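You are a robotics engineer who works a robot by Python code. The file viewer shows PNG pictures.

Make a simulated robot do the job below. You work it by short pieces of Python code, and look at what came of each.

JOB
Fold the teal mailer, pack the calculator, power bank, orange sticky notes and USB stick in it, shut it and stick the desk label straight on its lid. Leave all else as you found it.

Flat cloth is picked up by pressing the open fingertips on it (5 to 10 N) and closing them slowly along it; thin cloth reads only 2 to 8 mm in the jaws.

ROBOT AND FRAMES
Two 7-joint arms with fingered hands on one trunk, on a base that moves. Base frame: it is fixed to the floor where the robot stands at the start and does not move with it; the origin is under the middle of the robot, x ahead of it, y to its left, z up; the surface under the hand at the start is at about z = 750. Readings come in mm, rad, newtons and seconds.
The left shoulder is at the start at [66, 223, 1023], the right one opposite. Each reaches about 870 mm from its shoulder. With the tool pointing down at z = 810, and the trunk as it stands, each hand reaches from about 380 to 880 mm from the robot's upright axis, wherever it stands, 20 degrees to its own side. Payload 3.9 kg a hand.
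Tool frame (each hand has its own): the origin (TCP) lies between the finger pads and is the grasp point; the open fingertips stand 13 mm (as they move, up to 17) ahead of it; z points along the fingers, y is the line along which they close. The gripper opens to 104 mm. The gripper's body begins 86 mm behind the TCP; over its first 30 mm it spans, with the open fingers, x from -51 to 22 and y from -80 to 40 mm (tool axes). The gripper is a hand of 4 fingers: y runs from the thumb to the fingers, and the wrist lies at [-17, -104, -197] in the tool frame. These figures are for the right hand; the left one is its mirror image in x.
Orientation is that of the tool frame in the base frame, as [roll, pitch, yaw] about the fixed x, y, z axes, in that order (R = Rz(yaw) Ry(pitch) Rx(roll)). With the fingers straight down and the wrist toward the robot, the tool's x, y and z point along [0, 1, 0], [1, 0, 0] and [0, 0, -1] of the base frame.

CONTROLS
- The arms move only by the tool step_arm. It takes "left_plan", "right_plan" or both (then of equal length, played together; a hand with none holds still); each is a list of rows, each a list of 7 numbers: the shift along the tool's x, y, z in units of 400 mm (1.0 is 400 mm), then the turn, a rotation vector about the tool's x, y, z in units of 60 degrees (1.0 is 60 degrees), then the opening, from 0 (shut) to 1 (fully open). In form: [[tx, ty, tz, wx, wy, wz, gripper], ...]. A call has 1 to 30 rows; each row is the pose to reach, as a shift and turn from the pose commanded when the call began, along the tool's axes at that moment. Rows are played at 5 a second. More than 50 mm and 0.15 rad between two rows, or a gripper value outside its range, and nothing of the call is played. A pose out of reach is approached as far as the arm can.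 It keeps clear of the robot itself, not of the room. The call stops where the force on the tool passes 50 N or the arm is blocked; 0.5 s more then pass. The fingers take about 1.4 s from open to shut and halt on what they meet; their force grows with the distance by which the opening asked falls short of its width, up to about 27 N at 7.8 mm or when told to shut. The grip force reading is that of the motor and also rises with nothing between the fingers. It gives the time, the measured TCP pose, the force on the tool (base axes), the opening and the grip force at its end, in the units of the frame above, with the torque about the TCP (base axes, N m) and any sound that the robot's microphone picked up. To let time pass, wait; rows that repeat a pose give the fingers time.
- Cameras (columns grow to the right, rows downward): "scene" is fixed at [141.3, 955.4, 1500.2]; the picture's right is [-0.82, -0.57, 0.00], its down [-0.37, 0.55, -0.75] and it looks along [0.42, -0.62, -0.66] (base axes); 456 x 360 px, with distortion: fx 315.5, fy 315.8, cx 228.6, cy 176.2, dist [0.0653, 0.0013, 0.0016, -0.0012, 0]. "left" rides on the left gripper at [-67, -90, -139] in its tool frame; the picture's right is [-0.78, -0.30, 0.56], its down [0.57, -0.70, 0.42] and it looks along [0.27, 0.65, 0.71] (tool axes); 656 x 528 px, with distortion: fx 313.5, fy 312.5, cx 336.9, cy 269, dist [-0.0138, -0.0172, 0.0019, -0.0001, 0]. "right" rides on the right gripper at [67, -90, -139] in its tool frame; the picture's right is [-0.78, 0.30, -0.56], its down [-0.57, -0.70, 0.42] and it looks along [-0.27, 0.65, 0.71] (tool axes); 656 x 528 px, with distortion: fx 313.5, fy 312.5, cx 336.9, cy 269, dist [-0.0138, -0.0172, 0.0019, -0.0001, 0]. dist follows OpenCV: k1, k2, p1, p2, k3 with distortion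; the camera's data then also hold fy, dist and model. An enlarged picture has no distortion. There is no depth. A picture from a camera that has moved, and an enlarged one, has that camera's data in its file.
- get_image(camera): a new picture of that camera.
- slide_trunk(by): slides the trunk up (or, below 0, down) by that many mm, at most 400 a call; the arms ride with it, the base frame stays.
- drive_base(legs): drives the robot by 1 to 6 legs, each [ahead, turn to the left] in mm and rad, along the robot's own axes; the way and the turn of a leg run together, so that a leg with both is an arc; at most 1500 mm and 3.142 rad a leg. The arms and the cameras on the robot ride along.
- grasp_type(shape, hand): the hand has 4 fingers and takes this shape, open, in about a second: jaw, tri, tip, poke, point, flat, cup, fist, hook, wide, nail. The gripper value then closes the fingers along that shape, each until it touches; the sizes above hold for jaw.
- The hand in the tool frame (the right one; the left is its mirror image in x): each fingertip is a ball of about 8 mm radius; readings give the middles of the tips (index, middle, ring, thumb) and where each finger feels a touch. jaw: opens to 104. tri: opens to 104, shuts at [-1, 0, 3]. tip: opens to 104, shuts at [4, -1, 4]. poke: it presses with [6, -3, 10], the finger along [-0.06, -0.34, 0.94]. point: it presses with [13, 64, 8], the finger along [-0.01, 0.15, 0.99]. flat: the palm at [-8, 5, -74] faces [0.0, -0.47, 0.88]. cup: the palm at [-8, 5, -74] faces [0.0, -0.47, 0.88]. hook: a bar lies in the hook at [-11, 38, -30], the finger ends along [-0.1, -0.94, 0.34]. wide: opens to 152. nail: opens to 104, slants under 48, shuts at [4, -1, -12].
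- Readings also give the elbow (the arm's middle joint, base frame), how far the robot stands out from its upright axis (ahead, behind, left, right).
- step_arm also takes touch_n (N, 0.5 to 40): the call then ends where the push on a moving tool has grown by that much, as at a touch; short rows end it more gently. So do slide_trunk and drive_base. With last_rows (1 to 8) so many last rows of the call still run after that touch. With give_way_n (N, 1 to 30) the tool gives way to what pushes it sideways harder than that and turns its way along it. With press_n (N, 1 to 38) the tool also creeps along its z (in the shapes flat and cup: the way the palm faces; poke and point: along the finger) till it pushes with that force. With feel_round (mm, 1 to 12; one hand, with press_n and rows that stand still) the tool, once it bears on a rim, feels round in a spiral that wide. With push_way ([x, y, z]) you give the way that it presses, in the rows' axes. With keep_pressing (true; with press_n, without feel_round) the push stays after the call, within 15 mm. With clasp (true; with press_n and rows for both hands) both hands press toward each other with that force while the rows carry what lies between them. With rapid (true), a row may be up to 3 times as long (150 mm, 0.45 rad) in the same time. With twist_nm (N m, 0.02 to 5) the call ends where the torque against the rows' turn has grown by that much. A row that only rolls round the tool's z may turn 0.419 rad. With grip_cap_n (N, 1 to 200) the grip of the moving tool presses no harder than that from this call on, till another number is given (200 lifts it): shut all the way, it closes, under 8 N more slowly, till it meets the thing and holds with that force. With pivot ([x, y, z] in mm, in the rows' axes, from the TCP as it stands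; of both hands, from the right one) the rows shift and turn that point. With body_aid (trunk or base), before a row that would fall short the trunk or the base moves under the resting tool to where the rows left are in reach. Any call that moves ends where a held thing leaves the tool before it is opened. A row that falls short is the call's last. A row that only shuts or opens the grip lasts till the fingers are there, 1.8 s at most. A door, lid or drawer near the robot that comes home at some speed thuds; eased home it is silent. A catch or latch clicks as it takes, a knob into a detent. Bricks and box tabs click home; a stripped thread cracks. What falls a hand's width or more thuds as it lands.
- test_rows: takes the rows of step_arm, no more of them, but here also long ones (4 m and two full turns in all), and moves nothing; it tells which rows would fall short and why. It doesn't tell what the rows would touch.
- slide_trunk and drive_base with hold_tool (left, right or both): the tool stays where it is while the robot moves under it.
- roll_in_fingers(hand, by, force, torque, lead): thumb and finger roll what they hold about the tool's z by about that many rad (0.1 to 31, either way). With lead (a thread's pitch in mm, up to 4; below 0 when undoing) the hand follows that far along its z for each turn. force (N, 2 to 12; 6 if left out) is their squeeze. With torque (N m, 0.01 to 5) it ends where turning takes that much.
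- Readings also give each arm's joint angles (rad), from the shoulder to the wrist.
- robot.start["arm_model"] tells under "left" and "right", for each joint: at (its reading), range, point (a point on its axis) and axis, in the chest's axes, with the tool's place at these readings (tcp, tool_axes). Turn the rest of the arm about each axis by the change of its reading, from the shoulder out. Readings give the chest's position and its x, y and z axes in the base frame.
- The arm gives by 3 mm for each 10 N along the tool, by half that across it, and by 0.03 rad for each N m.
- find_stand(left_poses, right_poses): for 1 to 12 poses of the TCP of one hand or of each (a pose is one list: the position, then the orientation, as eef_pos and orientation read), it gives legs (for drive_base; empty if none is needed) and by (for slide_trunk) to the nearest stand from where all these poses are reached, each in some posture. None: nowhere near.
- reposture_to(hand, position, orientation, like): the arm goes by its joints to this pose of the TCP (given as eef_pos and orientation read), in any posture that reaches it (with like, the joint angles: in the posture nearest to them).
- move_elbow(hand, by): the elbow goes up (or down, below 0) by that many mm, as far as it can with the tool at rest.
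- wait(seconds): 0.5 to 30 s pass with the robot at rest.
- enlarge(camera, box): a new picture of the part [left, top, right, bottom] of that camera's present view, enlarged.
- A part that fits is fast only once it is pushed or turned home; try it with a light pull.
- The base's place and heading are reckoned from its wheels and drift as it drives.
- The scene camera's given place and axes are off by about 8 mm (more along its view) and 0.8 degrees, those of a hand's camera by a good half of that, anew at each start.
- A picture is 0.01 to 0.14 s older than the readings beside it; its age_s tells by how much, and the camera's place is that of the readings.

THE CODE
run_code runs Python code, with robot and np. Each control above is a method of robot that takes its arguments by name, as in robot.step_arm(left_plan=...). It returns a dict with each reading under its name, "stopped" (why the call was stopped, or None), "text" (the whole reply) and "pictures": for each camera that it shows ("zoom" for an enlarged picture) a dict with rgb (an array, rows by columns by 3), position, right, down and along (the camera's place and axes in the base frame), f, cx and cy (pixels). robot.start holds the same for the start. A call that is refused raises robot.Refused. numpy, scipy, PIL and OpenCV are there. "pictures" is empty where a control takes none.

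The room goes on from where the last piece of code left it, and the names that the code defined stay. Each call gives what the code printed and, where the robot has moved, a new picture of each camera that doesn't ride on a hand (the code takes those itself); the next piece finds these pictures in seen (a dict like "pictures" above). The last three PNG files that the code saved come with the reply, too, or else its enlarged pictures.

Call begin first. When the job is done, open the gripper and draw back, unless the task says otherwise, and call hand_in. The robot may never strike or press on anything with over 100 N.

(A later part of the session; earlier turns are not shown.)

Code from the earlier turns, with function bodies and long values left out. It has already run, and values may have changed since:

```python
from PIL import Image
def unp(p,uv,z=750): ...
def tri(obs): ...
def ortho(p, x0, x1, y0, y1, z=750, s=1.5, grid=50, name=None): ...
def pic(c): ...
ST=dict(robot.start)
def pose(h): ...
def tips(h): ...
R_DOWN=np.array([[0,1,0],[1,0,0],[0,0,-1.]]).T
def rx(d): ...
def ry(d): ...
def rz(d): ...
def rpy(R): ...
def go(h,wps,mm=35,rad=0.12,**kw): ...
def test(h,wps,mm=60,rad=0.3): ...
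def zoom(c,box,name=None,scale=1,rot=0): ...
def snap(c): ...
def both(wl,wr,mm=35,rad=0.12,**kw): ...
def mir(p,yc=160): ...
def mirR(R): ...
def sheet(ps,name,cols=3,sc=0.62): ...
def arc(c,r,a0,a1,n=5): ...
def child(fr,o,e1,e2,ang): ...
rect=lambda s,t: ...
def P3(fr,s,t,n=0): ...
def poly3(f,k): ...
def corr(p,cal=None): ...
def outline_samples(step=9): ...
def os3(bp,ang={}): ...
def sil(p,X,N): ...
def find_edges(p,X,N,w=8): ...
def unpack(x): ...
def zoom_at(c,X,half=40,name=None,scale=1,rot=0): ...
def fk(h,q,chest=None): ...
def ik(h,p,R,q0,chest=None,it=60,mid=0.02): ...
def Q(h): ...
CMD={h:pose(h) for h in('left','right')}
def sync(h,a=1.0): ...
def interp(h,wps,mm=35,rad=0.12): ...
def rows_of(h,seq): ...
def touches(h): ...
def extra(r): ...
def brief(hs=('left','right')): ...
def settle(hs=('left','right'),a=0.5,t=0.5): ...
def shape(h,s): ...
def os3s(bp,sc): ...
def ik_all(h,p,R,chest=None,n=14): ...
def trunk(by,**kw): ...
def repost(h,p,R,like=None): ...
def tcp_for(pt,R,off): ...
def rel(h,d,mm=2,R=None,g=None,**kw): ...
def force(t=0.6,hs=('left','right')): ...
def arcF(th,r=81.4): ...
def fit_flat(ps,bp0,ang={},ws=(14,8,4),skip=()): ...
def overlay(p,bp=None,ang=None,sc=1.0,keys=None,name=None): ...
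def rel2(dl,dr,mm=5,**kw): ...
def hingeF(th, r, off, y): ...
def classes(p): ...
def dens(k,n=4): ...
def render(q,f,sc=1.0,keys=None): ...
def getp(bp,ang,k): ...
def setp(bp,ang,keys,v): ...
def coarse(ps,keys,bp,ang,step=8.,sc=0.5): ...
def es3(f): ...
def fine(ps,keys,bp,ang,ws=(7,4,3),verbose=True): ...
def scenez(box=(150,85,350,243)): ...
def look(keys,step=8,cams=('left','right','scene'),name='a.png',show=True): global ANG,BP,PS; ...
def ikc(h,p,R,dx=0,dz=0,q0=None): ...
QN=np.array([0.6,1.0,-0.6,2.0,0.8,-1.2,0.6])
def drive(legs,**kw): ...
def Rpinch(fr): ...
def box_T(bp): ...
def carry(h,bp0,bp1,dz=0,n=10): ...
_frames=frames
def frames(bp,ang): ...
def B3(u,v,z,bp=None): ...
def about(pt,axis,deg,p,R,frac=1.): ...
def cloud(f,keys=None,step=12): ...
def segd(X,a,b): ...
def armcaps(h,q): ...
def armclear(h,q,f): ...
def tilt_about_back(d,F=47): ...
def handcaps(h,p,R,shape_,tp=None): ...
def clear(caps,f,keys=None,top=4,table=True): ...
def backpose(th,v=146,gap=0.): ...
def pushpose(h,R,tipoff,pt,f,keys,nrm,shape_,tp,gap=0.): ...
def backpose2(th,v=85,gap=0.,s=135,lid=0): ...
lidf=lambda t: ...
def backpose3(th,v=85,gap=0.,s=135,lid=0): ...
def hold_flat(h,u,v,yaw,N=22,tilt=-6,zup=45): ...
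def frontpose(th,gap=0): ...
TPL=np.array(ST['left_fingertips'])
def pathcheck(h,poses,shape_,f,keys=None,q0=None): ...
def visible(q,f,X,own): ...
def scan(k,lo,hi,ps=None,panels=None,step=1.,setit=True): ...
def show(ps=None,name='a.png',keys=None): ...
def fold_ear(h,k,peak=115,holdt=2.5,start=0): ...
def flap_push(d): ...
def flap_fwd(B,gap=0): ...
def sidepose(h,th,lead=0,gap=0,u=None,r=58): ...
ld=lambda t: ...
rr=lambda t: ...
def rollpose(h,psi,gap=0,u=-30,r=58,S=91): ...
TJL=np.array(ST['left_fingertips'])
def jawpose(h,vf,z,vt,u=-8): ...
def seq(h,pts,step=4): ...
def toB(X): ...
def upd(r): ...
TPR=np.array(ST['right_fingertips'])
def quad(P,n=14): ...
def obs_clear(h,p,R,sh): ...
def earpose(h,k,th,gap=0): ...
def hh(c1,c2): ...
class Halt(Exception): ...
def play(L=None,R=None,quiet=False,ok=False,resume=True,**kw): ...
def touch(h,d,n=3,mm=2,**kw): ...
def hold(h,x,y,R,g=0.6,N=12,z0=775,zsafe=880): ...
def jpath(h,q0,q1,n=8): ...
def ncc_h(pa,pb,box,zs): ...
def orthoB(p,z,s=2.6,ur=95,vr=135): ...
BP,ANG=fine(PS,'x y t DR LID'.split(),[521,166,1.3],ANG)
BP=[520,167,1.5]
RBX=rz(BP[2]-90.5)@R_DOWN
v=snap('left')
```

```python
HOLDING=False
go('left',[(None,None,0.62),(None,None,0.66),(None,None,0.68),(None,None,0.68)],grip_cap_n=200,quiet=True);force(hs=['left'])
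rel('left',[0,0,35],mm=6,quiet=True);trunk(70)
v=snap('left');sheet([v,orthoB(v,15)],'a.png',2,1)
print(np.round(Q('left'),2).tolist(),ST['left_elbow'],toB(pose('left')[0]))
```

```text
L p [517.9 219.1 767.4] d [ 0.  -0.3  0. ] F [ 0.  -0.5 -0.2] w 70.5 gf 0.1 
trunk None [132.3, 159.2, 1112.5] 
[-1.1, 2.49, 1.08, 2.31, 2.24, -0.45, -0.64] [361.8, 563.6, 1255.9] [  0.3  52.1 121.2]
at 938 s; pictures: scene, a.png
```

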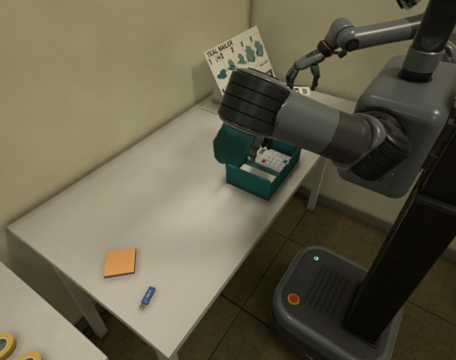

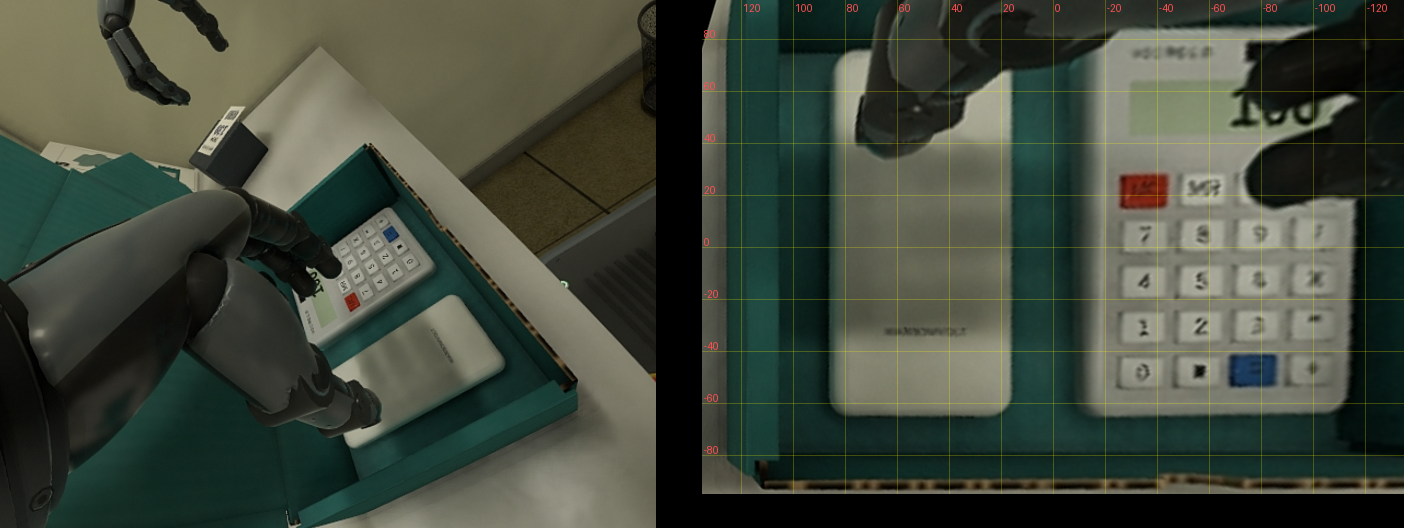

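```python
go('left',[(B3(-10,250,900),),([520,600,920],rz(-60)@R_DOWN,0.9)],mm=25,quiet=True)
drive([[-50,0]])
print(np.round(Q('left'),2).tolist(),ST['left_elbow'])
pa=np.array([560,720,880.]);Ra=rz(-45)@R_DOWN
q1,e,m,el=ik('left',pa,Ra,np.array([.6,.9,-.6,1.6,1.2,-1.3,-.1]));print(np.round(q1,2).tolist(),e,m,el);jpath('left',Q('left'),q1,6)
q2,e,m,el=ik('left',[650,722,762],Ra,q1);print(round(e),m);q2,e,m,el=ik('left',B3(30,50,780),RBX,q1);print(round(e),m,el)
```

```text
drive None [81.2, 159.0, -0.006] 
[-0.79, 1.42, 0.84, 2.02, 2.11, -1.27, -0.96] [82.1, 665.6, 1113.4]
[-0.07, 1.36, 0.26, 1.47, 1.86, -1.36, -0.97] 4.655567784019928e-13 0.6510518040606079 [ 174.1  667.6 1057.9]
[470. 601. 922.] [  81.  666. 1115.] | [490. 631. 916.] [  95.  668. 1099.] | [509. 658. 908.] [ 112.  669. 1085.] | [527. 682. 899.] [ 131.  670. 1073.] | [544. 702. 889.] [ 152.  669. 1064.] | [560. 720. 880.] [ 174.  668. 1058.] | 
0 0.7007062570900184
0 0.4455467159908606 [322.6 580.1 972.6]
at 944 s; pictures: scene
```

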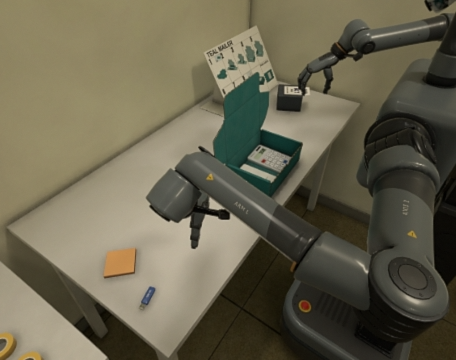

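```python
def elbow(h,by):
    r=upd(robot.move_elbow(hand=h,by=by));print('elbow',r['stopped'],extra(r),ST[h+'_elbow'],np.round(Q(h),2).tolist())
go('left',[([590,760,860],Ra,0.9)],mm=25,quiet=True);elbow('left',-110);settle(['left'],1)
v1=snap('left')
go('left',[([625,750,830],Ra,0.9)],mm=25,quiet=True);settle(['left']);v2=snap('left')
sheet([ortho(corr(v),580,730,650,790,z=758,s=3.5,grid=20) for v in(v1,v2)],'a.png',2,1)
```

```text
elbow None  [274.1, 612.6, 978.4] [0.4, 0.92, 0.48, 1.14, 1.21, -1.76, -1.14]
at 949 s; pictures: scene, a.png
```

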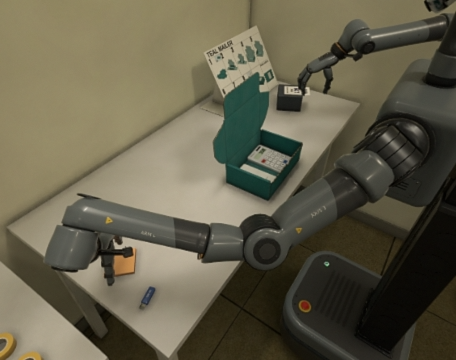

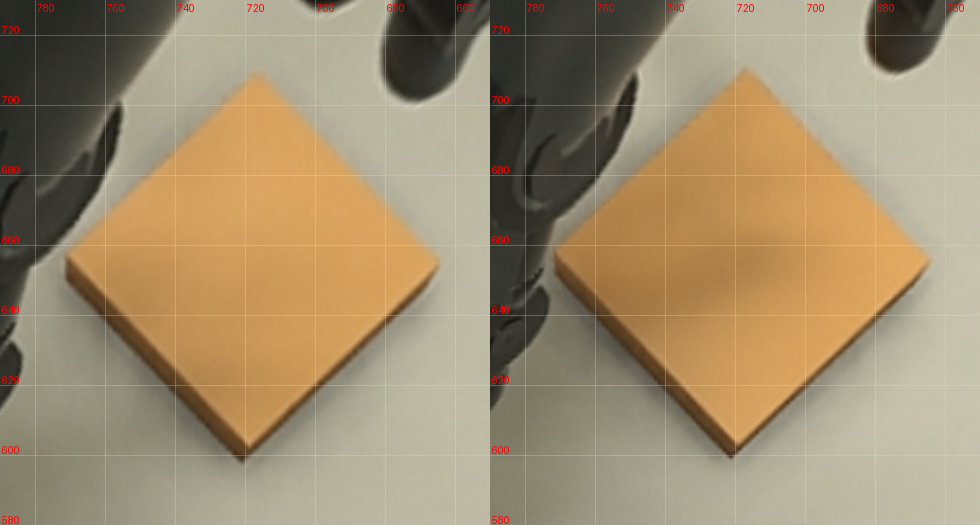

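```python
RN=rz(-46)@R_DOWN
shape('left','tri')
go('left',[([656.7,718.3,800],RN,0.87),([656.7,718.3,775],RN,0.87)],mm=12,quiet=True);settle(['left']);print(ST['left_fingertips'])
r=touch('left',[0,0,-18],n=2.5);rel('left',[0,0,0.3],quiet=True)
go('left',[(None,None,0)],grip_cap_n=10);force(hs=['left']);HOLDING=True
rel('left',[0,0,25],mm=4,quiet=True);force(1,hs=['left'])
v=snap('left');sheet([v,Image.fromarray(zoom_at('scene',[657,718,775],35)['rgb']).resize((669,528))],'a.png',2,1)
```

```text
[[-11.8, 52.5, 3.4], [10.8, 53.4, 4.4], [30.5, -6.5, -54.4], [0.3, -54.3, 3.1]]
t 955.4 STOP: stopped in row 9 (left hand): the force on the tool changed by as much as was asked; the commanded pose now li 
  L p [657.4 719.1 761.9] d [0. 0. 0.] F [-0.6 -0.1  1.2] w 90.5 gf 0.0 {'mid': [702.5, 686.2, 748.8]}
t 956.9  
  L p [657.5 719.1 761.8] d [ 0.1  0.  -0.4] F [0.4 0.3 0.2] w 75.1 gf 9.9 {'mid': [692.3, 699.3, 753.8], 'th': [628.6, 749.3, 759.4]}
  L p [657.5 719.2 761.7] d [ 0.1  0.1 -0.5] F [-0.1  0.   0.8] w 72.7 gf 9.7 {'idx': [675.0, 686.7, 757.6], 'mid': [690.5, 701.2, 757.1], 'th': [629.3, 749.5, 760.0]}
  L p [658.  720.1 786.8] d [ 0.6  1.  -0.4] F [1.1 0.4 0. ] w 72.3 gf 9.7 {'idx': [673.9, 687.5, 782.7], 'mid': [689.8, 702.3, 782.4], 'th': [628.6, 749.3, 784.9]}
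at 960 s; pictures: scene, a.png
```

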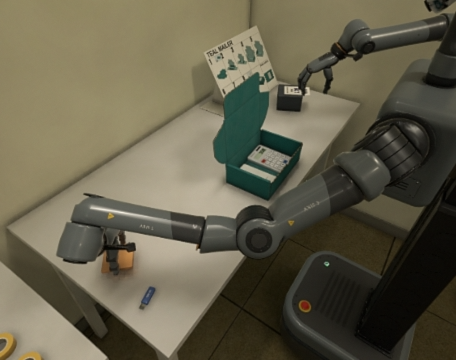

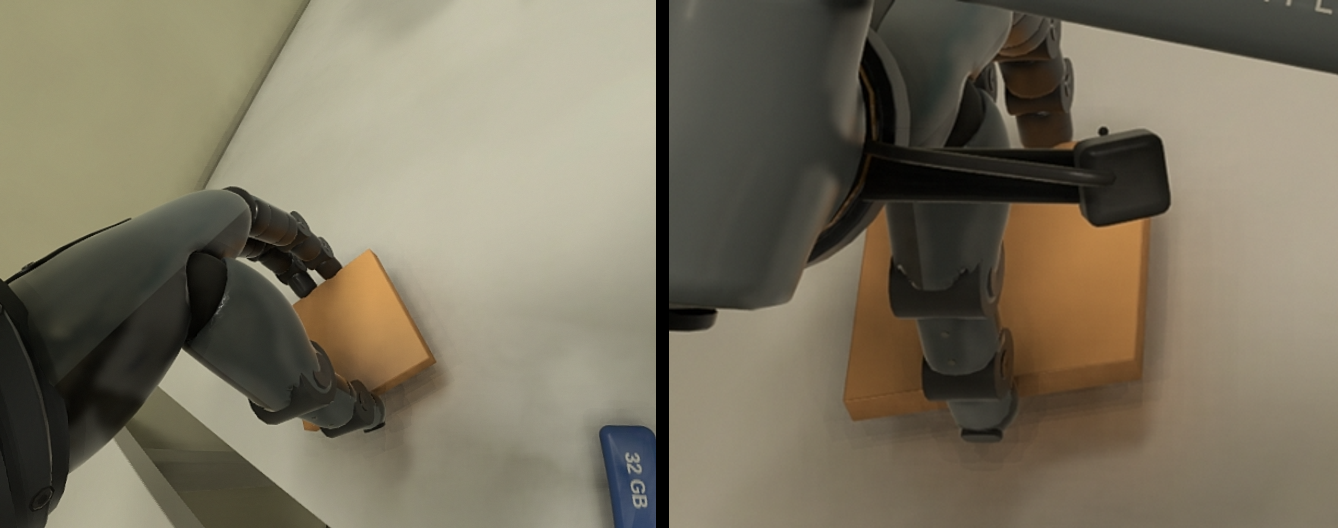

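```python
RBX=rz(BP[2]-88)@R_DOWN
go('left',[([650,715,870],RN),([520,520,885],rz(-75)@R_DOWN),([500,390,885],RBX)],mm=16,quiet=True);settle(['left'])
print(np.round(Q('left'),2).tolist(),ST['left_elbow'])
ANG.update(F=86.5,B=85.7,LID=0.5)
look('x y t',step=2,cams=('left','right'),show=False)
test('left',[(B3(-10,50,875),RBX),(B3(8,48,779),RBX)])
go('left',[(B3(-10,200,880),RBX),(B3(-5,50,870),RBX),(B3(8,48,835),RBX)],mm=14,quiet=True);settle(['left'])
v=snap('left');sheet([v,orthoB(v,16)],'a.png',2,1);print(toB(pose('left')[0]))
```

```text
[0.1, 0.91, 0.08, 2.28, 1.61, -1.66, -0.73] [208.2, 611.5, 939.8]
fit x=520.8 y=164.2 t=1.2 [105, 107] 0.49
every row is in reach
left fingertips at the last pose, as now bent (base frame): [[519.0, 171.0, 773.0], [541.0, 172.0, 773.0], [557.0, 218.0, 842.0], [525.0, 259.0, 774.0]]
[ 8.  46.3 83.1]
at 971 s; pictures: scene, a.png
```

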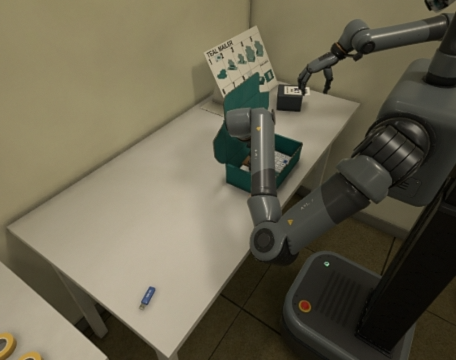

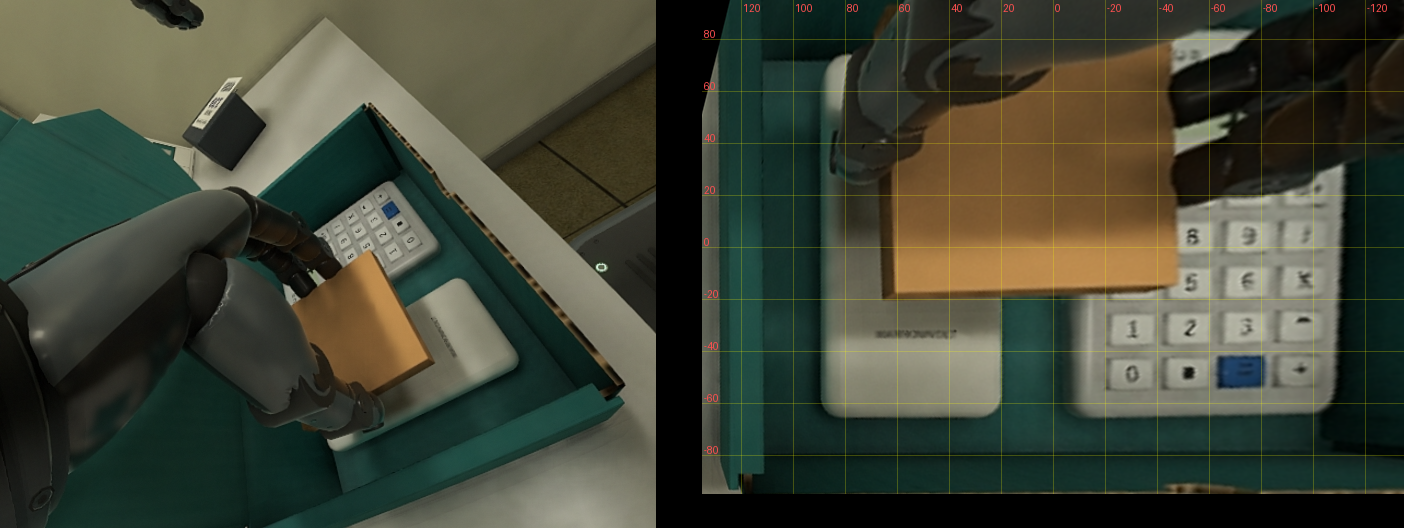

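```python
go('left',[(B3(8,52,800),RBX)],mm=6,quiet=True,touch_n=3)
r=touch('left',[0,0,-26],n=2);force(hs=['left']);print(toB(pose('left')[0]))
HOLDING=False
go('left',[(None,None,0.72),(None,None,0.76),(None,None,0.80),(None,None,0.80)],grip_cap_n=200,quiet=True);force(hs=['left'])
rel('left',[0,0,30],mm=6,quiet=True);go('left',[(B3(-10,70,890),)],mm=15,quiet=True)
v=snap('left');sheet([v,orthoB(v,26)],'a.png',2,1)
```

```text
t 976.1 STOP: stopped in row 12 (left hand): the force on the tool changed by as much as was asked; the commanded pose now l 
  L p [526.5 215.7 780.8] d [0. 0. 0.] F [0.9 0.4 0.2] w 71.3 gf 10.0 {'idx': [518.7, 179.5, 776.7], 'mid': [539.5, 180.3, 777.8], 'th': [524.8, 255.8, 777.5]}
  L p [526.7 215.8 780.8] d [0.2 0.1 0. ] F [0.3 0.4 0.5] w 71.3 gf 9.9 {'idx': [518.3, 180.7, 776.5], 'mid': [539.9, 180.1, 777.9], 'th': [524.4, 256.4, 777.4]}
[ 7.  51.4 31.3]
  L p [526.7 215.8 780.6] d [ 0.2  0.1 -0.2] F [ 0.7  0.1 -0.4] w 81.9 gf 0.0
at 982 s; pictures: scene, a.png
```

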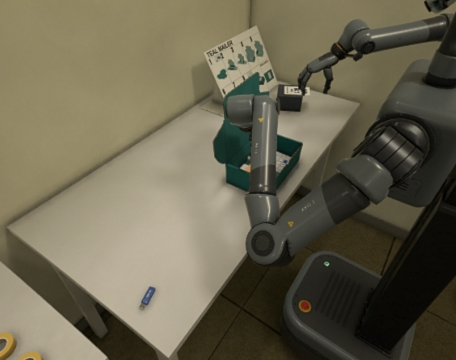

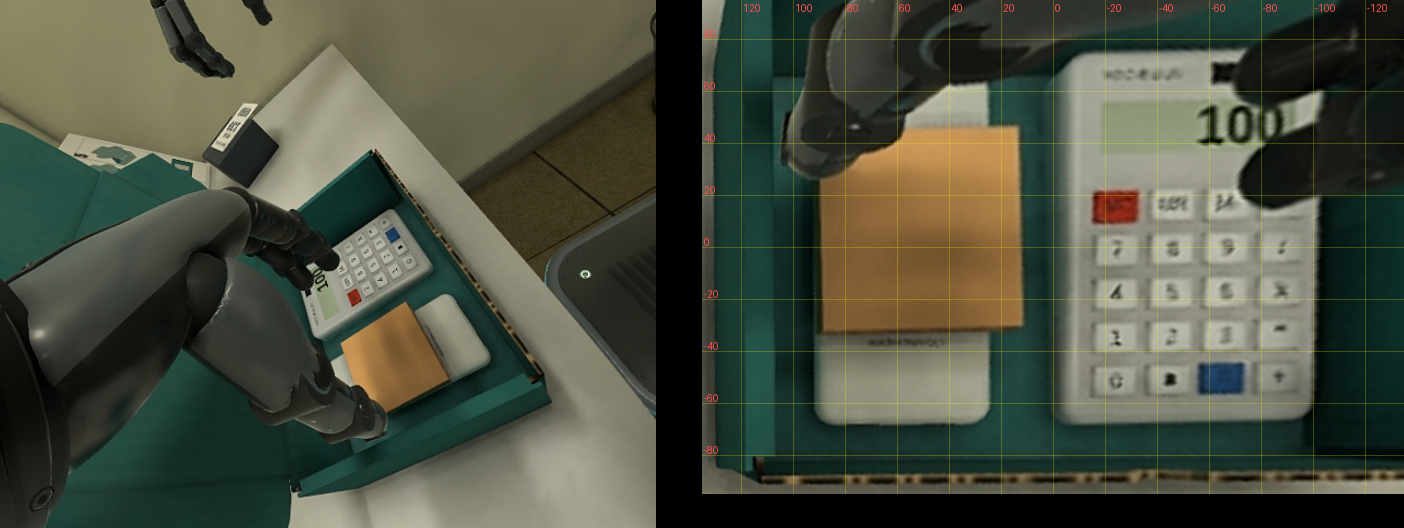

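```python
RU=rz(15.5)@R_DOWN
go('left',[(B3(-20,280,900),),([500,620,880],rz(-30)@R_DOWN),([505,800,830],RU)],mm=25,quiet=True)
shape('left','nail');go('left',[(None,None,0.29)],quiet=True);settle(['left'],1);print(ST['left_fingertips'],ST['left_grip_width'],np.round(Q('left'),2).tolist())
z=zoom_at('left',[524,750,755],70)
sheet([z,ortho(corr(z),490,560,705,795,z=756,s=7,grid=10)],'a.png',2,1)
```

```text
[[-9.1, 21.5, -12.3], [11.4, -3.0, -46.1], [31.0, -7.2, -52.9], [0.0, -24.5, -13.5]] 29.4 [-0.27, 0.87, 0.59, 1.76, 0.94, -1.25, -0.02]
at 991 s; pictures: scene, a.png
```

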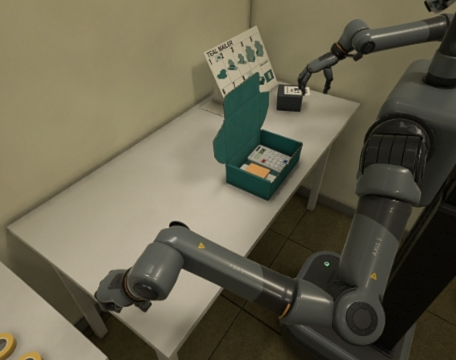

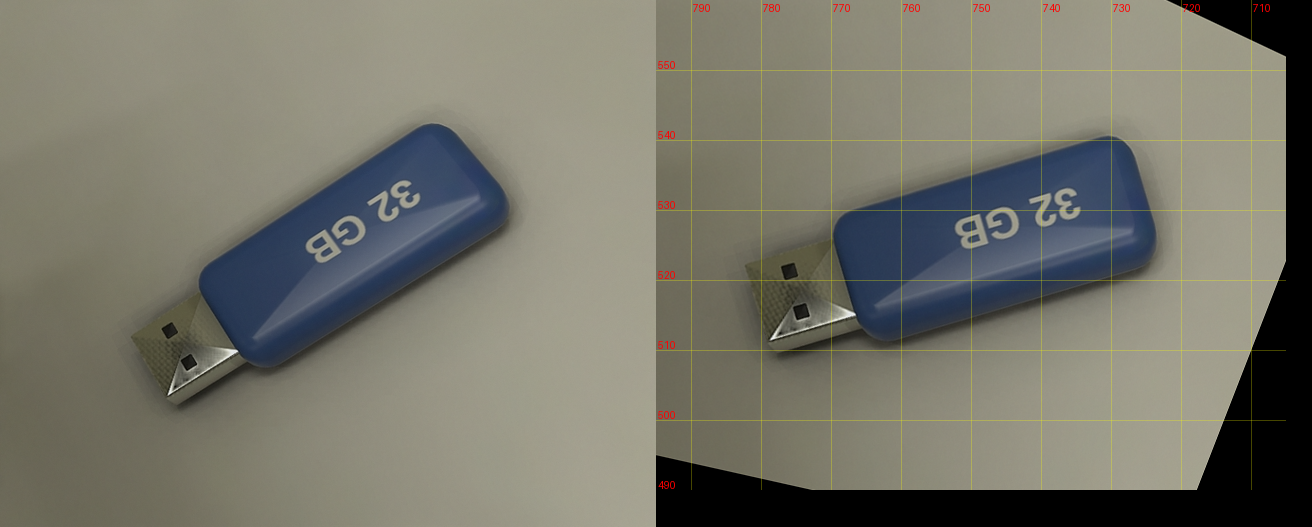

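```python
brief()
print(pose('left'),tips('left'))
p=snap('left')
zoom_at('left',[526.5,746.5,755],60,'usb.png')
import inspect
```

```text
L p [505.9 801.7 834.1] d [0. 0. 0.] F [0.1 0.2 0.2] w 29.4 gf 0.0 
  R p [ 491.5 -130.4  949.8] d [-1.5  1.7  0.5] F [-0.3  0.1 -0.1] w 64.0 gf 0.1 
(array([505.9, 801.7, 834.1]), array([[-0.3,  1. , -0. ],
       [ 1. ,  0.3,  0. ],
       [ 0. , -0. , -1. ]])) [[529.1 798.5 846.3]
 [500.2 811.7 880.3]
 [491.  829.5 887.2]
 [482.3 795.2 847.7]]
at 991 s; pictures: usb.png
```

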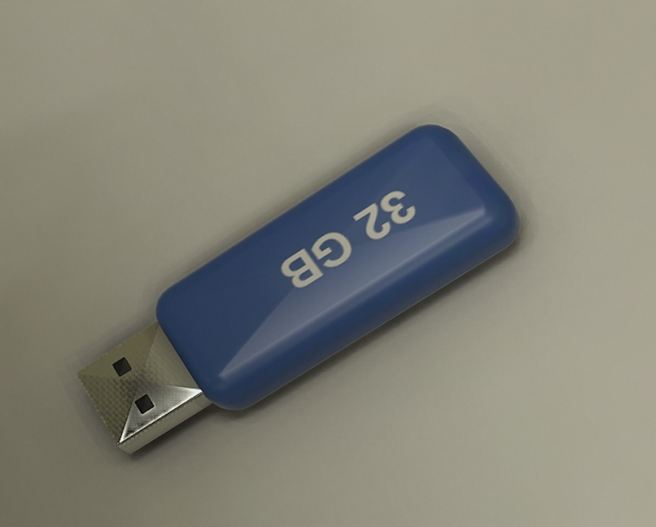

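```python
z=zoom_at('left',[526.5,746.5,755],60)
ortho(corr(z),480,580,700,800,z=755,s=6,grid=10,name='a.png')
print(CMD['left'][0], ST['left_fingertips'])
p=snap('left');Image.fromarray(p['rgb'].astype(np.uint8)).save('b.png')
```

```text
[505.9 801.7 834.1] [[-9.1, 21.5, -12.3], [11.4, -3.0, -46.1], [31.0, -7.2, -52.9], [0.0, -24.5, -13.5]]
at 991 s; pictures: a.png, b.png
```

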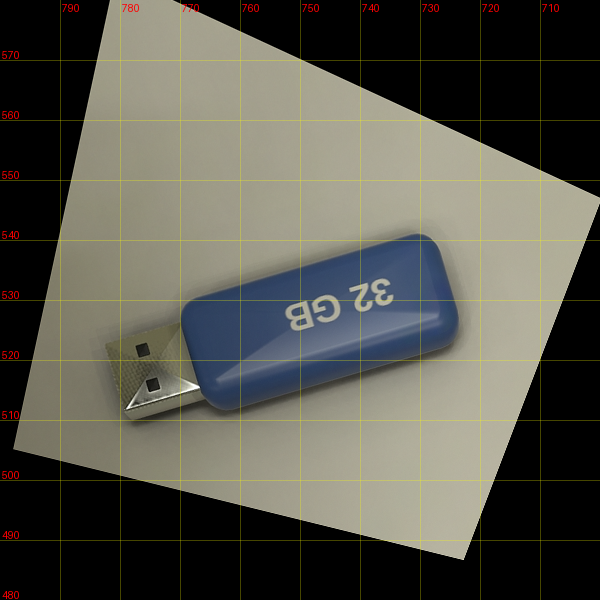

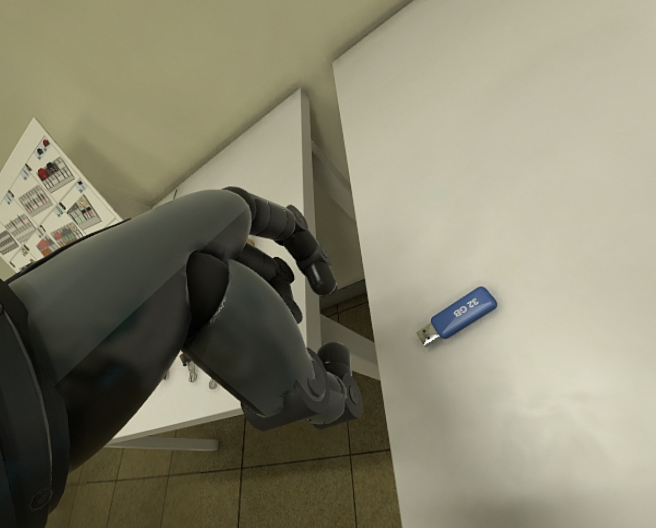

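```python
pU=np.array([526,748.5,0])-RU@np.array([-4.5,-1.5,0]);pU[2]=775
go('left',[([pU[0],pU[1],810],RU,0.30),(pU,RU,0.30)],mm=20);settle(['left'])
go('left',[([pU[0],pU[1],757],RU,0.30)],mm=8);settle(['left'])
print(tips('left'))
z=zoom_at('left',[526.5,746.5,755],90,'usb.png')
```

```text
t 992.2  
  L p [527.8 754.3 773.7] d [ 1.6  1.1 -1.3] F [-1.  -0.6 -1.9] w 29.4 gf 0.0 
t 993.7  
  L p [525.3 752.3 756.2] d [-0.9 -0.9 -0.8] F [0.3 0.  0.1] w 29.4 gf 0.1 
[[548.5 749.5 768.1]
 [519.4 762.4 802. ]
 [510.1 780.1 808.9]
 [501.8 745.7 769.4]]
at 994 s; pictures: scene, usb.png
```

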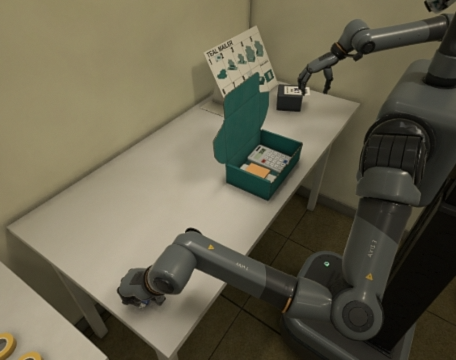

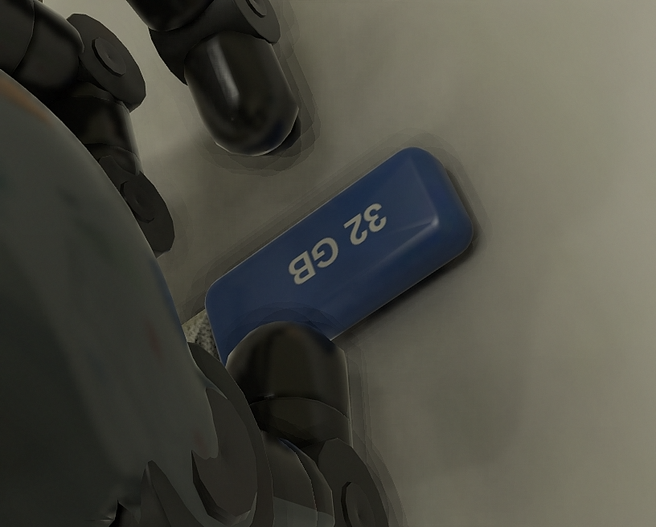

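```python
r=touch('left',[0,0,-14],n=2,mm=2);brief(['left'])
go('left',[(None,)]*3,press_n=3,quiet=True);brief(['left'])
r=go('left',[(None,None,0.0)],press_n=3,grip_cap_n=5,ok=True)
print(r['text'][-700:])
z=zoom_at('left',[526.5,746.5,755],90,'usb.png')
```

```text
t 996.2 STOP: stopped in row 7 (left hand): the force on the tool changed by as much as was asked; the commanded pose now li 
  L p [527.2 752.1 746. ] d [0. 0. 0.] F [ 0.2 -0.5  0.9] w 31.6 gf 0.0 
  L p [527.2 752.1 746. ] d [0. 0. 0.] F [ 0.2 -0.5  0.9] w 31.6 gf 0.0 
  L p [527.3 752.1 745.5] d [0. 0. 0.] F [-1.   0.7  3.4] w 31.7 gf 0.1 {'idx': [548.5, 745.1, 749.8], 'th': [509.6, 741.9, 749.7]}
t 997.7  
  L p [527.2 751.6 746.5] d [0. 0. 0.] F [ 0.  -0.3  2.5] w 22.1 gf 0.1 {'idx': [545.3, 747.4, 751.9], 'th': [513.9, 743.1, 751.8]}
-3.138, -0.006, 2.092]
right_wrist_force: [-0.2, -0.3, 0.1]
right_ft_torque: [0.06, -0.03, -0.03]
right_grip_width: 64.0
right_gripper_force: 0.0
right_shape: jaw
right_fingertips: [[9.7, 38.8, 4.4], [-11.2, 38.8, 4.2], [-32.9, 39.0, 1.4], [-0.1, -39.9, 3.2]]
right_joint angles: [-1.173, 1.614, 1.147, 2.508, 1.583, -0.801, 0.223]
right_elbow: [90.3, -340.6, 1181.1]
left joints allow a turn about the tool's z of: [2.094, -3.142]
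trunk travel left (down, up): [-565.0, 375.0]
robot x, y, heading: [81.2, 159.0, -0.006]
stands out: [503.0, 235.0, 650.0, 577.0]
chest position: [81.9, 160.5, 1112.2]
chest axes: [[1.0, -0.0071, 0.0002], [0.0071, 1.0, 0.0003], [-0.0002, -0.0003, 1.0]]
stops so far: 1
at 998 s; pictures: scene, usb.png
```

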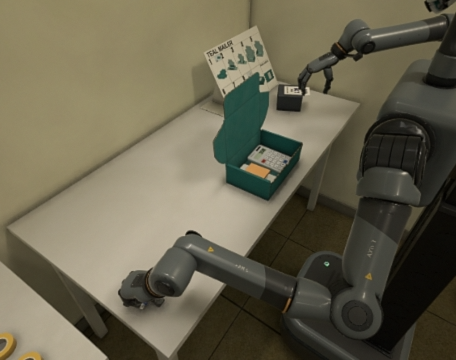

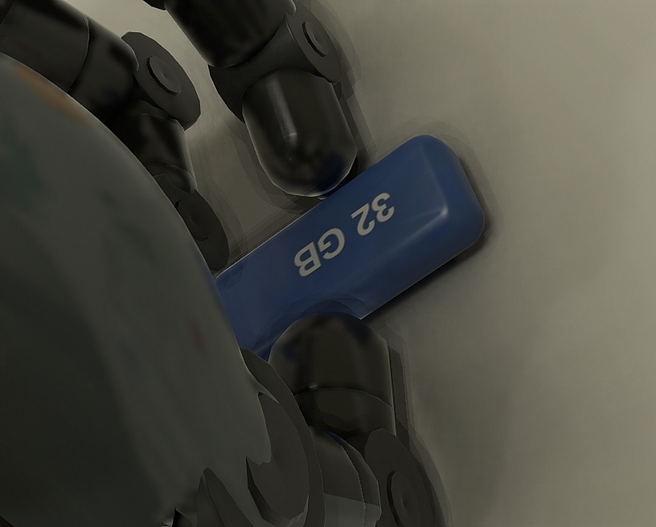

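```python
r=go('left',[(None,None,0.0)]*8,press_n=3,grip_cap_n=5,ok=True)
print(ST['left_fingertips'])
z=zoom_at('left',[526.5,746.5,755],90,'usb.png')
```

```text
t 999.5  
  L p [527.4 751.6 746.4] d [0. 0. 0.] F [0.1 0.2 3. ] w 14.9 gf 5.2 {'idx': [537.6, 746.6, 756.4], 'th': [518.3, 746.9, 758.6]}
[[-7.8, 13.3, -11.8], [11.1, -3.1, -55.1], [30.5, -6.1, -62.1], [0.1, -17.2, -14.3]]
at 1000 s; pictures: scene, usb.png
```

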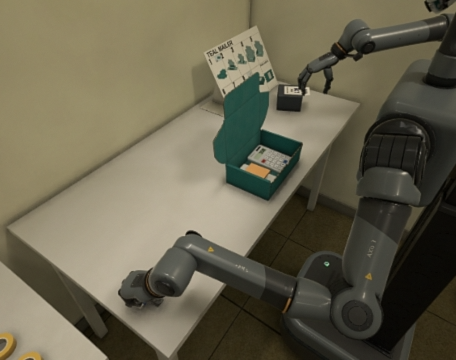

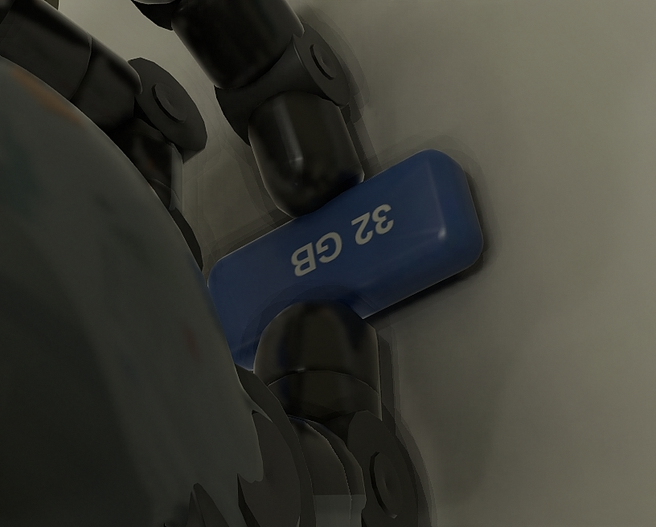

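```python
HOLDING=True
rel('left',[0,0,16],mm=4,ok=True)
z=zoom_at('left',pose('left')[0]+[0,-3,8],90,'usb.png')
print(ST['left_fingertips'])
```

```text
t 1000.7  
  L p [526.1 752.1 759.8] d [-1.3  0.5 -2.6] F [ 0.9  0.4 -0.3] w 14.3 gf 4.7 {'idx': [534.5, 746.9, 772.2], 'th': [517.1, 748.2, 773.4]}
[[-7.8, 13.3, -11.8], [11.1, -3.1, -55.1], [30.5, -6.1, -62.1], [0.1, -17.2, -14.3]]
at 1001 s; pictures: scene, usb.png
```

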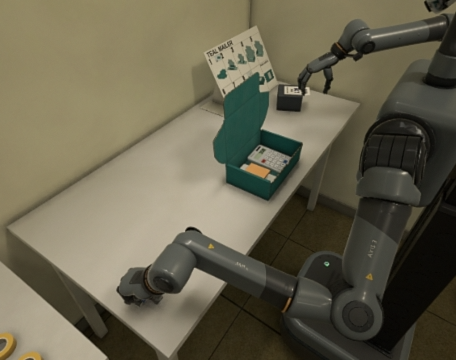

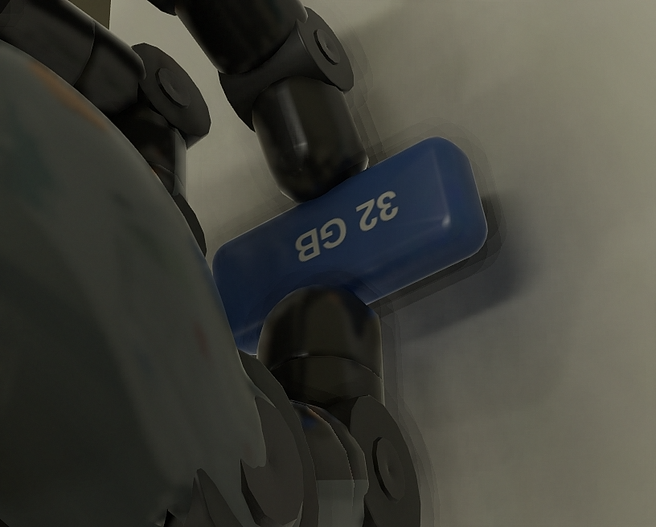

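```python
rel('left',[0,0,110],mm=10,ok=True)
RV=rz(BP[2]-88)@R_DOWN
W=[([500,620,880],rz(-20)@R_DOWN),(B3(-10,200,890),rz(-70)@R_DOWN),(B3(5,56,890),RV),(B3(5,56,780),RV)]
q=Q('left')
for p_,R_ in W:
    q,e,m,el=ik('left',np.array(p_,float),R_,q);print(np.round(q,2),e,m,el, clear(handcaps('left',np.array(p_,float),R_,'nail'),frames(BP,ANG)))
print(test('left',W))
```

```text
t 1003.3  
  L p [525.1 751.5 870.3] d [-2.3 -0.1 -2.1] F [-0.4  0.7 -0.1] w 14.4 gf 5.6 {'idx': [534.2, 745.5, 881.7], 'th': [516.4, 746.9, 884.4]}
[-0.4  0.9  0.6  2.2  1.3 -1.3 -0.2] 2.9743720523622154e-13 0.31180710325474603 [ 76.1 623.3 966.2] idx:133(table) th:135(table) mid:146(table) ring:146(table)
[ 0.1  1.3 -0.   2.4  1.6 -1.2 -0.4] 1.8081475888028062e-13 0.11845342460806174 [ 195.3  658.2 1027.4] palm:43(DL) ring:44(DL) mid:65(DL) idx:80(SL)
[ 0.7  1.  -0.6  2.3  1.5 -1.2 -0.3] 2.680640163509892e-13 0.23701005115179008 [ 327.3  601.1 1014.1] wrist:41(T) palm:42(LID) ring:44(LID) flange:44(T)
[ 0.6  1.  -0.8  2.2  1.3 -1.1 -0.5] 3.224708484099011e-13 0.34280821514688453 [308.2 595.3 979.6] th:11(IL) th0:12(HL) wrist:24(DL) idx:33(base)
every row is in reach
left fingertips at the last pose, as now bent (base frame): [[515.0, 208.0, 791.0], [533.0, 224.0, 835.0], [551.0, 228.0, 841.0], [520.0, 238.0, 792.0]]
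{'stopped': None, 'text': 'every row is in reach\nleft fingertips at the last pose, as now bent (base frame): [[515.0, 208.0, 791.0], [533.0, 224.0, 835.0], [551.0, 228.0, 841.0], [520.0, 238.0, 792.0]]', 'every row is in reach': '', 'left fingertips at the last pose, as now bent (base frame)': [[515.0, 208.0, 791.0], [533.0, 224.0, 835.0], [551.0, 228.0, 841.0], [520.0, 238.0, 792.0]], 'pictures': {}}
at 1003 s; pictures: scene
```

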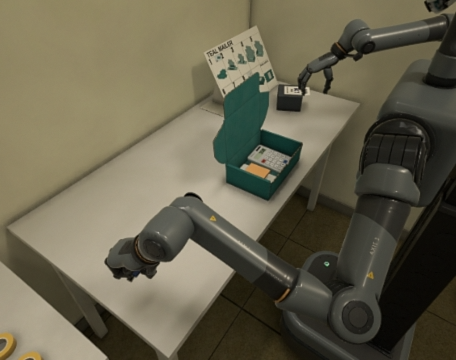

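```python
go('left',[(W[0][0],W[0][1]),(W[1][0],W[1][1]),(B3(5,48,880),RV)],mm=25,rad=0.08);settle(['left'])
look('x y t',step=0,cams=('left','scene'));print(BP)
```

```text
t 1009.0  
  L p [522.  212.9 878.5] d [-2.7  0.6 -1.5] F [ 0.2 -0.5  1.4] w 14.4 gf 5.1 {'idx': [514.2, 205.2, 891.0], 'th': [519.3, 223.0, 892.5]}
fit x=521.5 y=166.2 t=0.7 [57, 134] 0.55
[521.5368459579473, 166.20773125872097, 0.7024044397570538]
at 1009 s; pictures: scene, a.png
```

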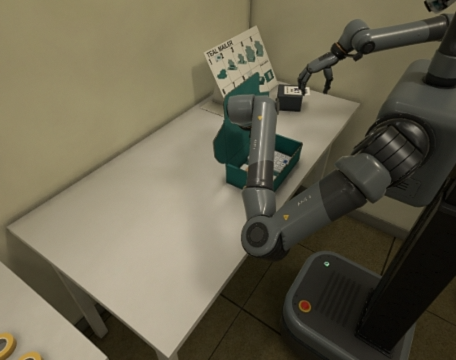

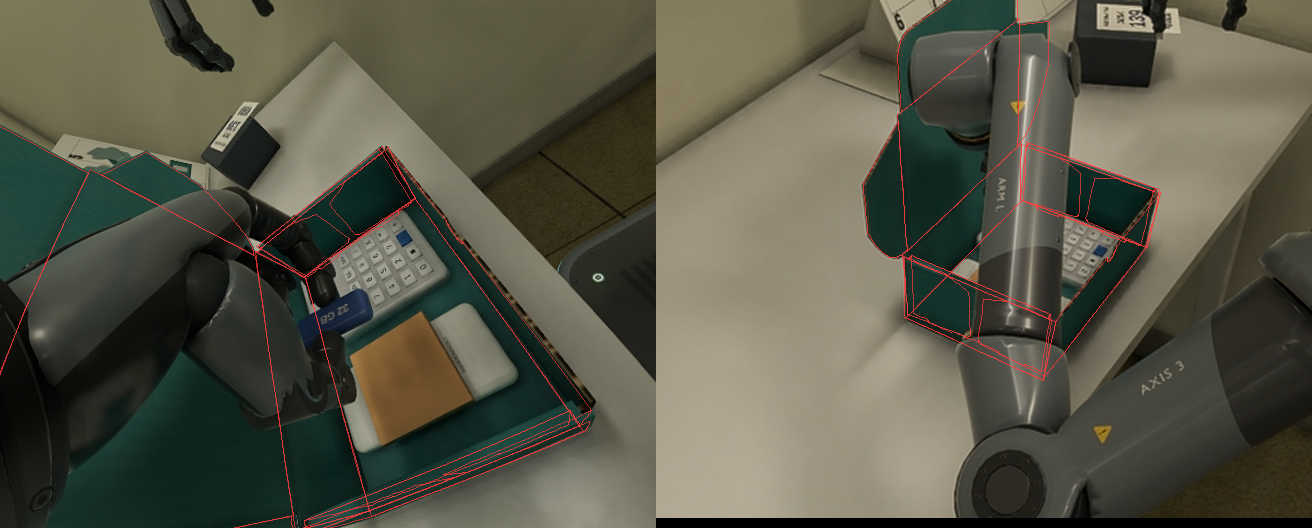

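```python
go('left',[(B3(7,48,795),RV)],mm=12);settle(['left'])
r=touch('left',[0,0,-26],n=1.5,mm=2);brief(['left']);print(r['stopped'])
z=zoom_at('left',pose('left')[0]+[0,-3,8],130,'usb.png')
```

```text
t 1011.5  
  L p [526.7 214.3 793.4] d [-1.2  0.  -1.6] F [ 0.9 -0.2  0.5] w 14.4 gf 4.8 {'idx': [518.6, 207.0, 804.8], 'th': [524.1, 223.6, 807.0]}
t 1015.0 STOP: stopped in row 12 (left hand): the force on the tool changed by as much as was asked; the commanded pose now l 
  L p [527.7 214.7 774. ] d [0. 0. 0.] F [-0.5 -0.1  1.6] w 14.8 gf 4.8 {'idx': [521.0, 208.2, 785.5], 'th': [524.9, 225.4, 786.8]}
  L p [527.7 214.7 774. ] d [0. 0. 0.] F [-0.5 -0.1  1.6] w 14.8 gf 4.8 {'idx': [521.0, 208.2, 785.5], 'th': [524.9, 225.4, 786.8]}
stopped in row 12 (left hand): the force on the tool changed by as much as was asked; the commanded pose now lies on the row's line, as far along as the tool got
at 1015 s; pictures: scene, usb.png
```

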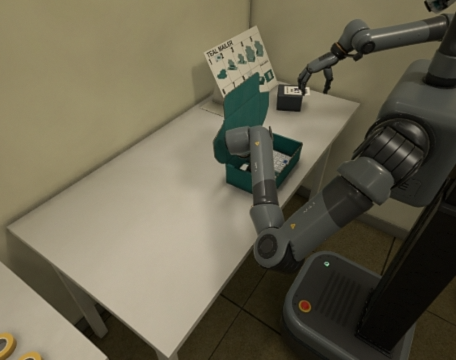

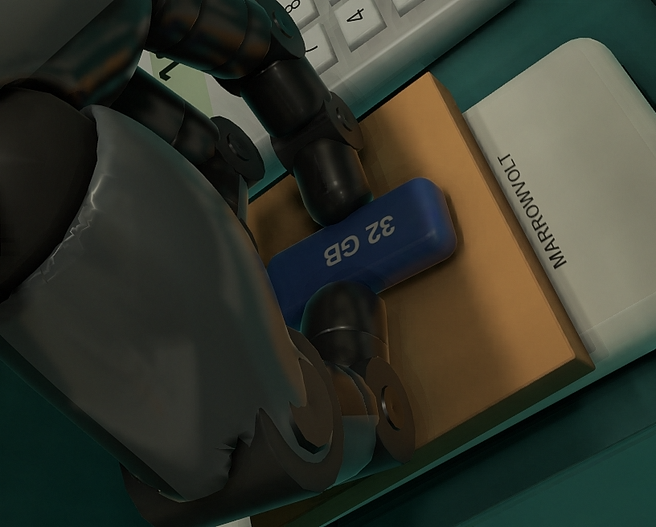

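```python
rel('left',[0,0,0.8],ok=True)
go('left',[(None,None,0.2)],ok=True);go('left',[(None,None,0.29)],ok=True,grip_cap_n=200);HOLDING=False
rel('left',[0,0,20],mm=5);go('left',[(B3(0,48,885),RV)],mm=15);settle(['left'])
z=zoom_at('left',B3(0,10,770),200,'usb.png')
```

```text
t 1015.4  
  L p [526.8 215.1 775.2] d [-0.9  0.4  0.4] F [ 0.   0.7 -0.7] w 14.7 gf 5.0 {'idx': [519.7, 207.4, 787.2], 'th': [524.6, 224.9, 789.4]}
t 1016.5  
  L p [526.8 215.1 775.4] d [-0.9  0.4  0.6] F [ 0.7 -0.6  0.1] w 20.8 gf 0.0 
t 1017.1  
  L p [526.8 215.1 775.3] d [-0.9  0.4  0.5] F [ 0.5 -0.5 -0.6] w 30.9 gf 0.0 
t 1018.4  
  L p [526.  213.9 793.8] d [-1.7 -0.8 -1. ] F [0.1 0.4 0.4] w 31.0 gf 0.1 
t 1020.2  
  L p [520.5 214.  886.2] d [-0.4 -0.2  1.2] F [0.1 0.1 0. ] w 31.0 gf 0.0
at 1021 s; pictures: scene, usb.png
```

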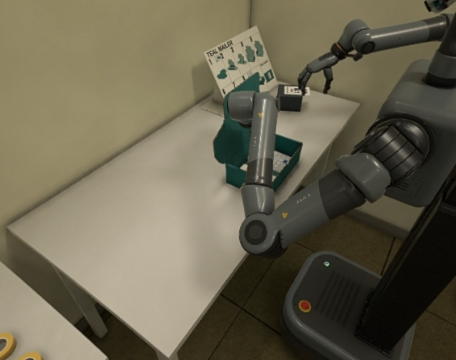

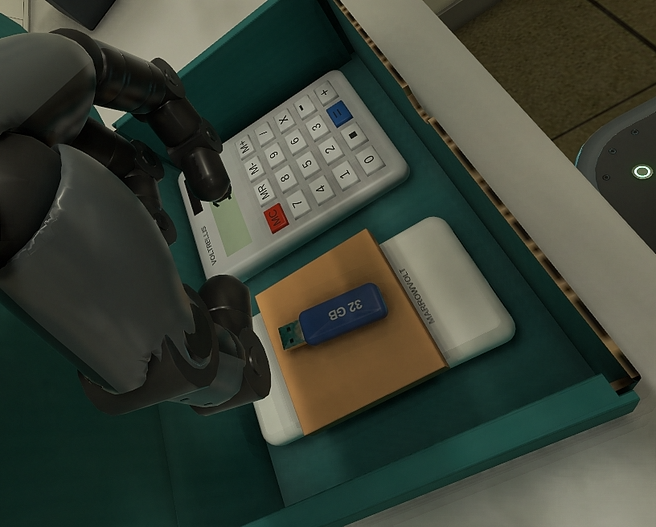

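```python
go('left',[(B3(-60,60,930),RV),(B3(-70,230,960),rz(-50)@R_DOWN)],mm=25,rad=0.1)
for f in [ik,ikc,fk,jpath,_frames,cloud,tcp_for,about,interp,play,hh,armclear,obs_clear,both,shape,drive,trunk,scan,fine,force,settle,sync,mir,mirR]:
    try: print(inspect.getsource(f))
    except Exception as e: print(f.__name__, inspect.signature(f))
print(TPL,TPR,TJL,QN)
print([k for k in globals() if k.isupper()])
```

```text
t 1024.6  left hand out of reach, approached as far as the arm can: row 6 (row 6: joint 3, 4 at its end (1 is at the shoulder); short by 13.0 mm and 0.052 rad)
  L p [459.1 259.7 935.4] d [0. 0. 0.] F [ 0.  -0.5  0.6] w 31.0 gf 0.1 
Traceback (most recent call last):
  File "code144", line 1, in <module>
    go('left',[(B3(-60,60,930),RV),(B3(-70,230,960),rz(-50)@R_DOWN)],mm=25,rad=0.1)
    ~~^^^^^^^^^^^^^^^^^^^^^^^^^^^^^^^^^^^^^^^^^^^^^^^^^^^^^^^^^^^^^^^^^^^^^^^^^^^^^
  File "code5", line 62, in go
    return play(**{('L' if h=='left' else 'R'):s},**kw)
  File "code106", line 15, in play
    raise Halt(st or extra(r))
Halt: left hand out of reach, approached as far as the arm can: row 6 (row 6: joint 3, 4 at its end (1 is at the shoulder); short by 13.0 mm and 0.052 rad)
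at 1025 s; pictures: scene
```

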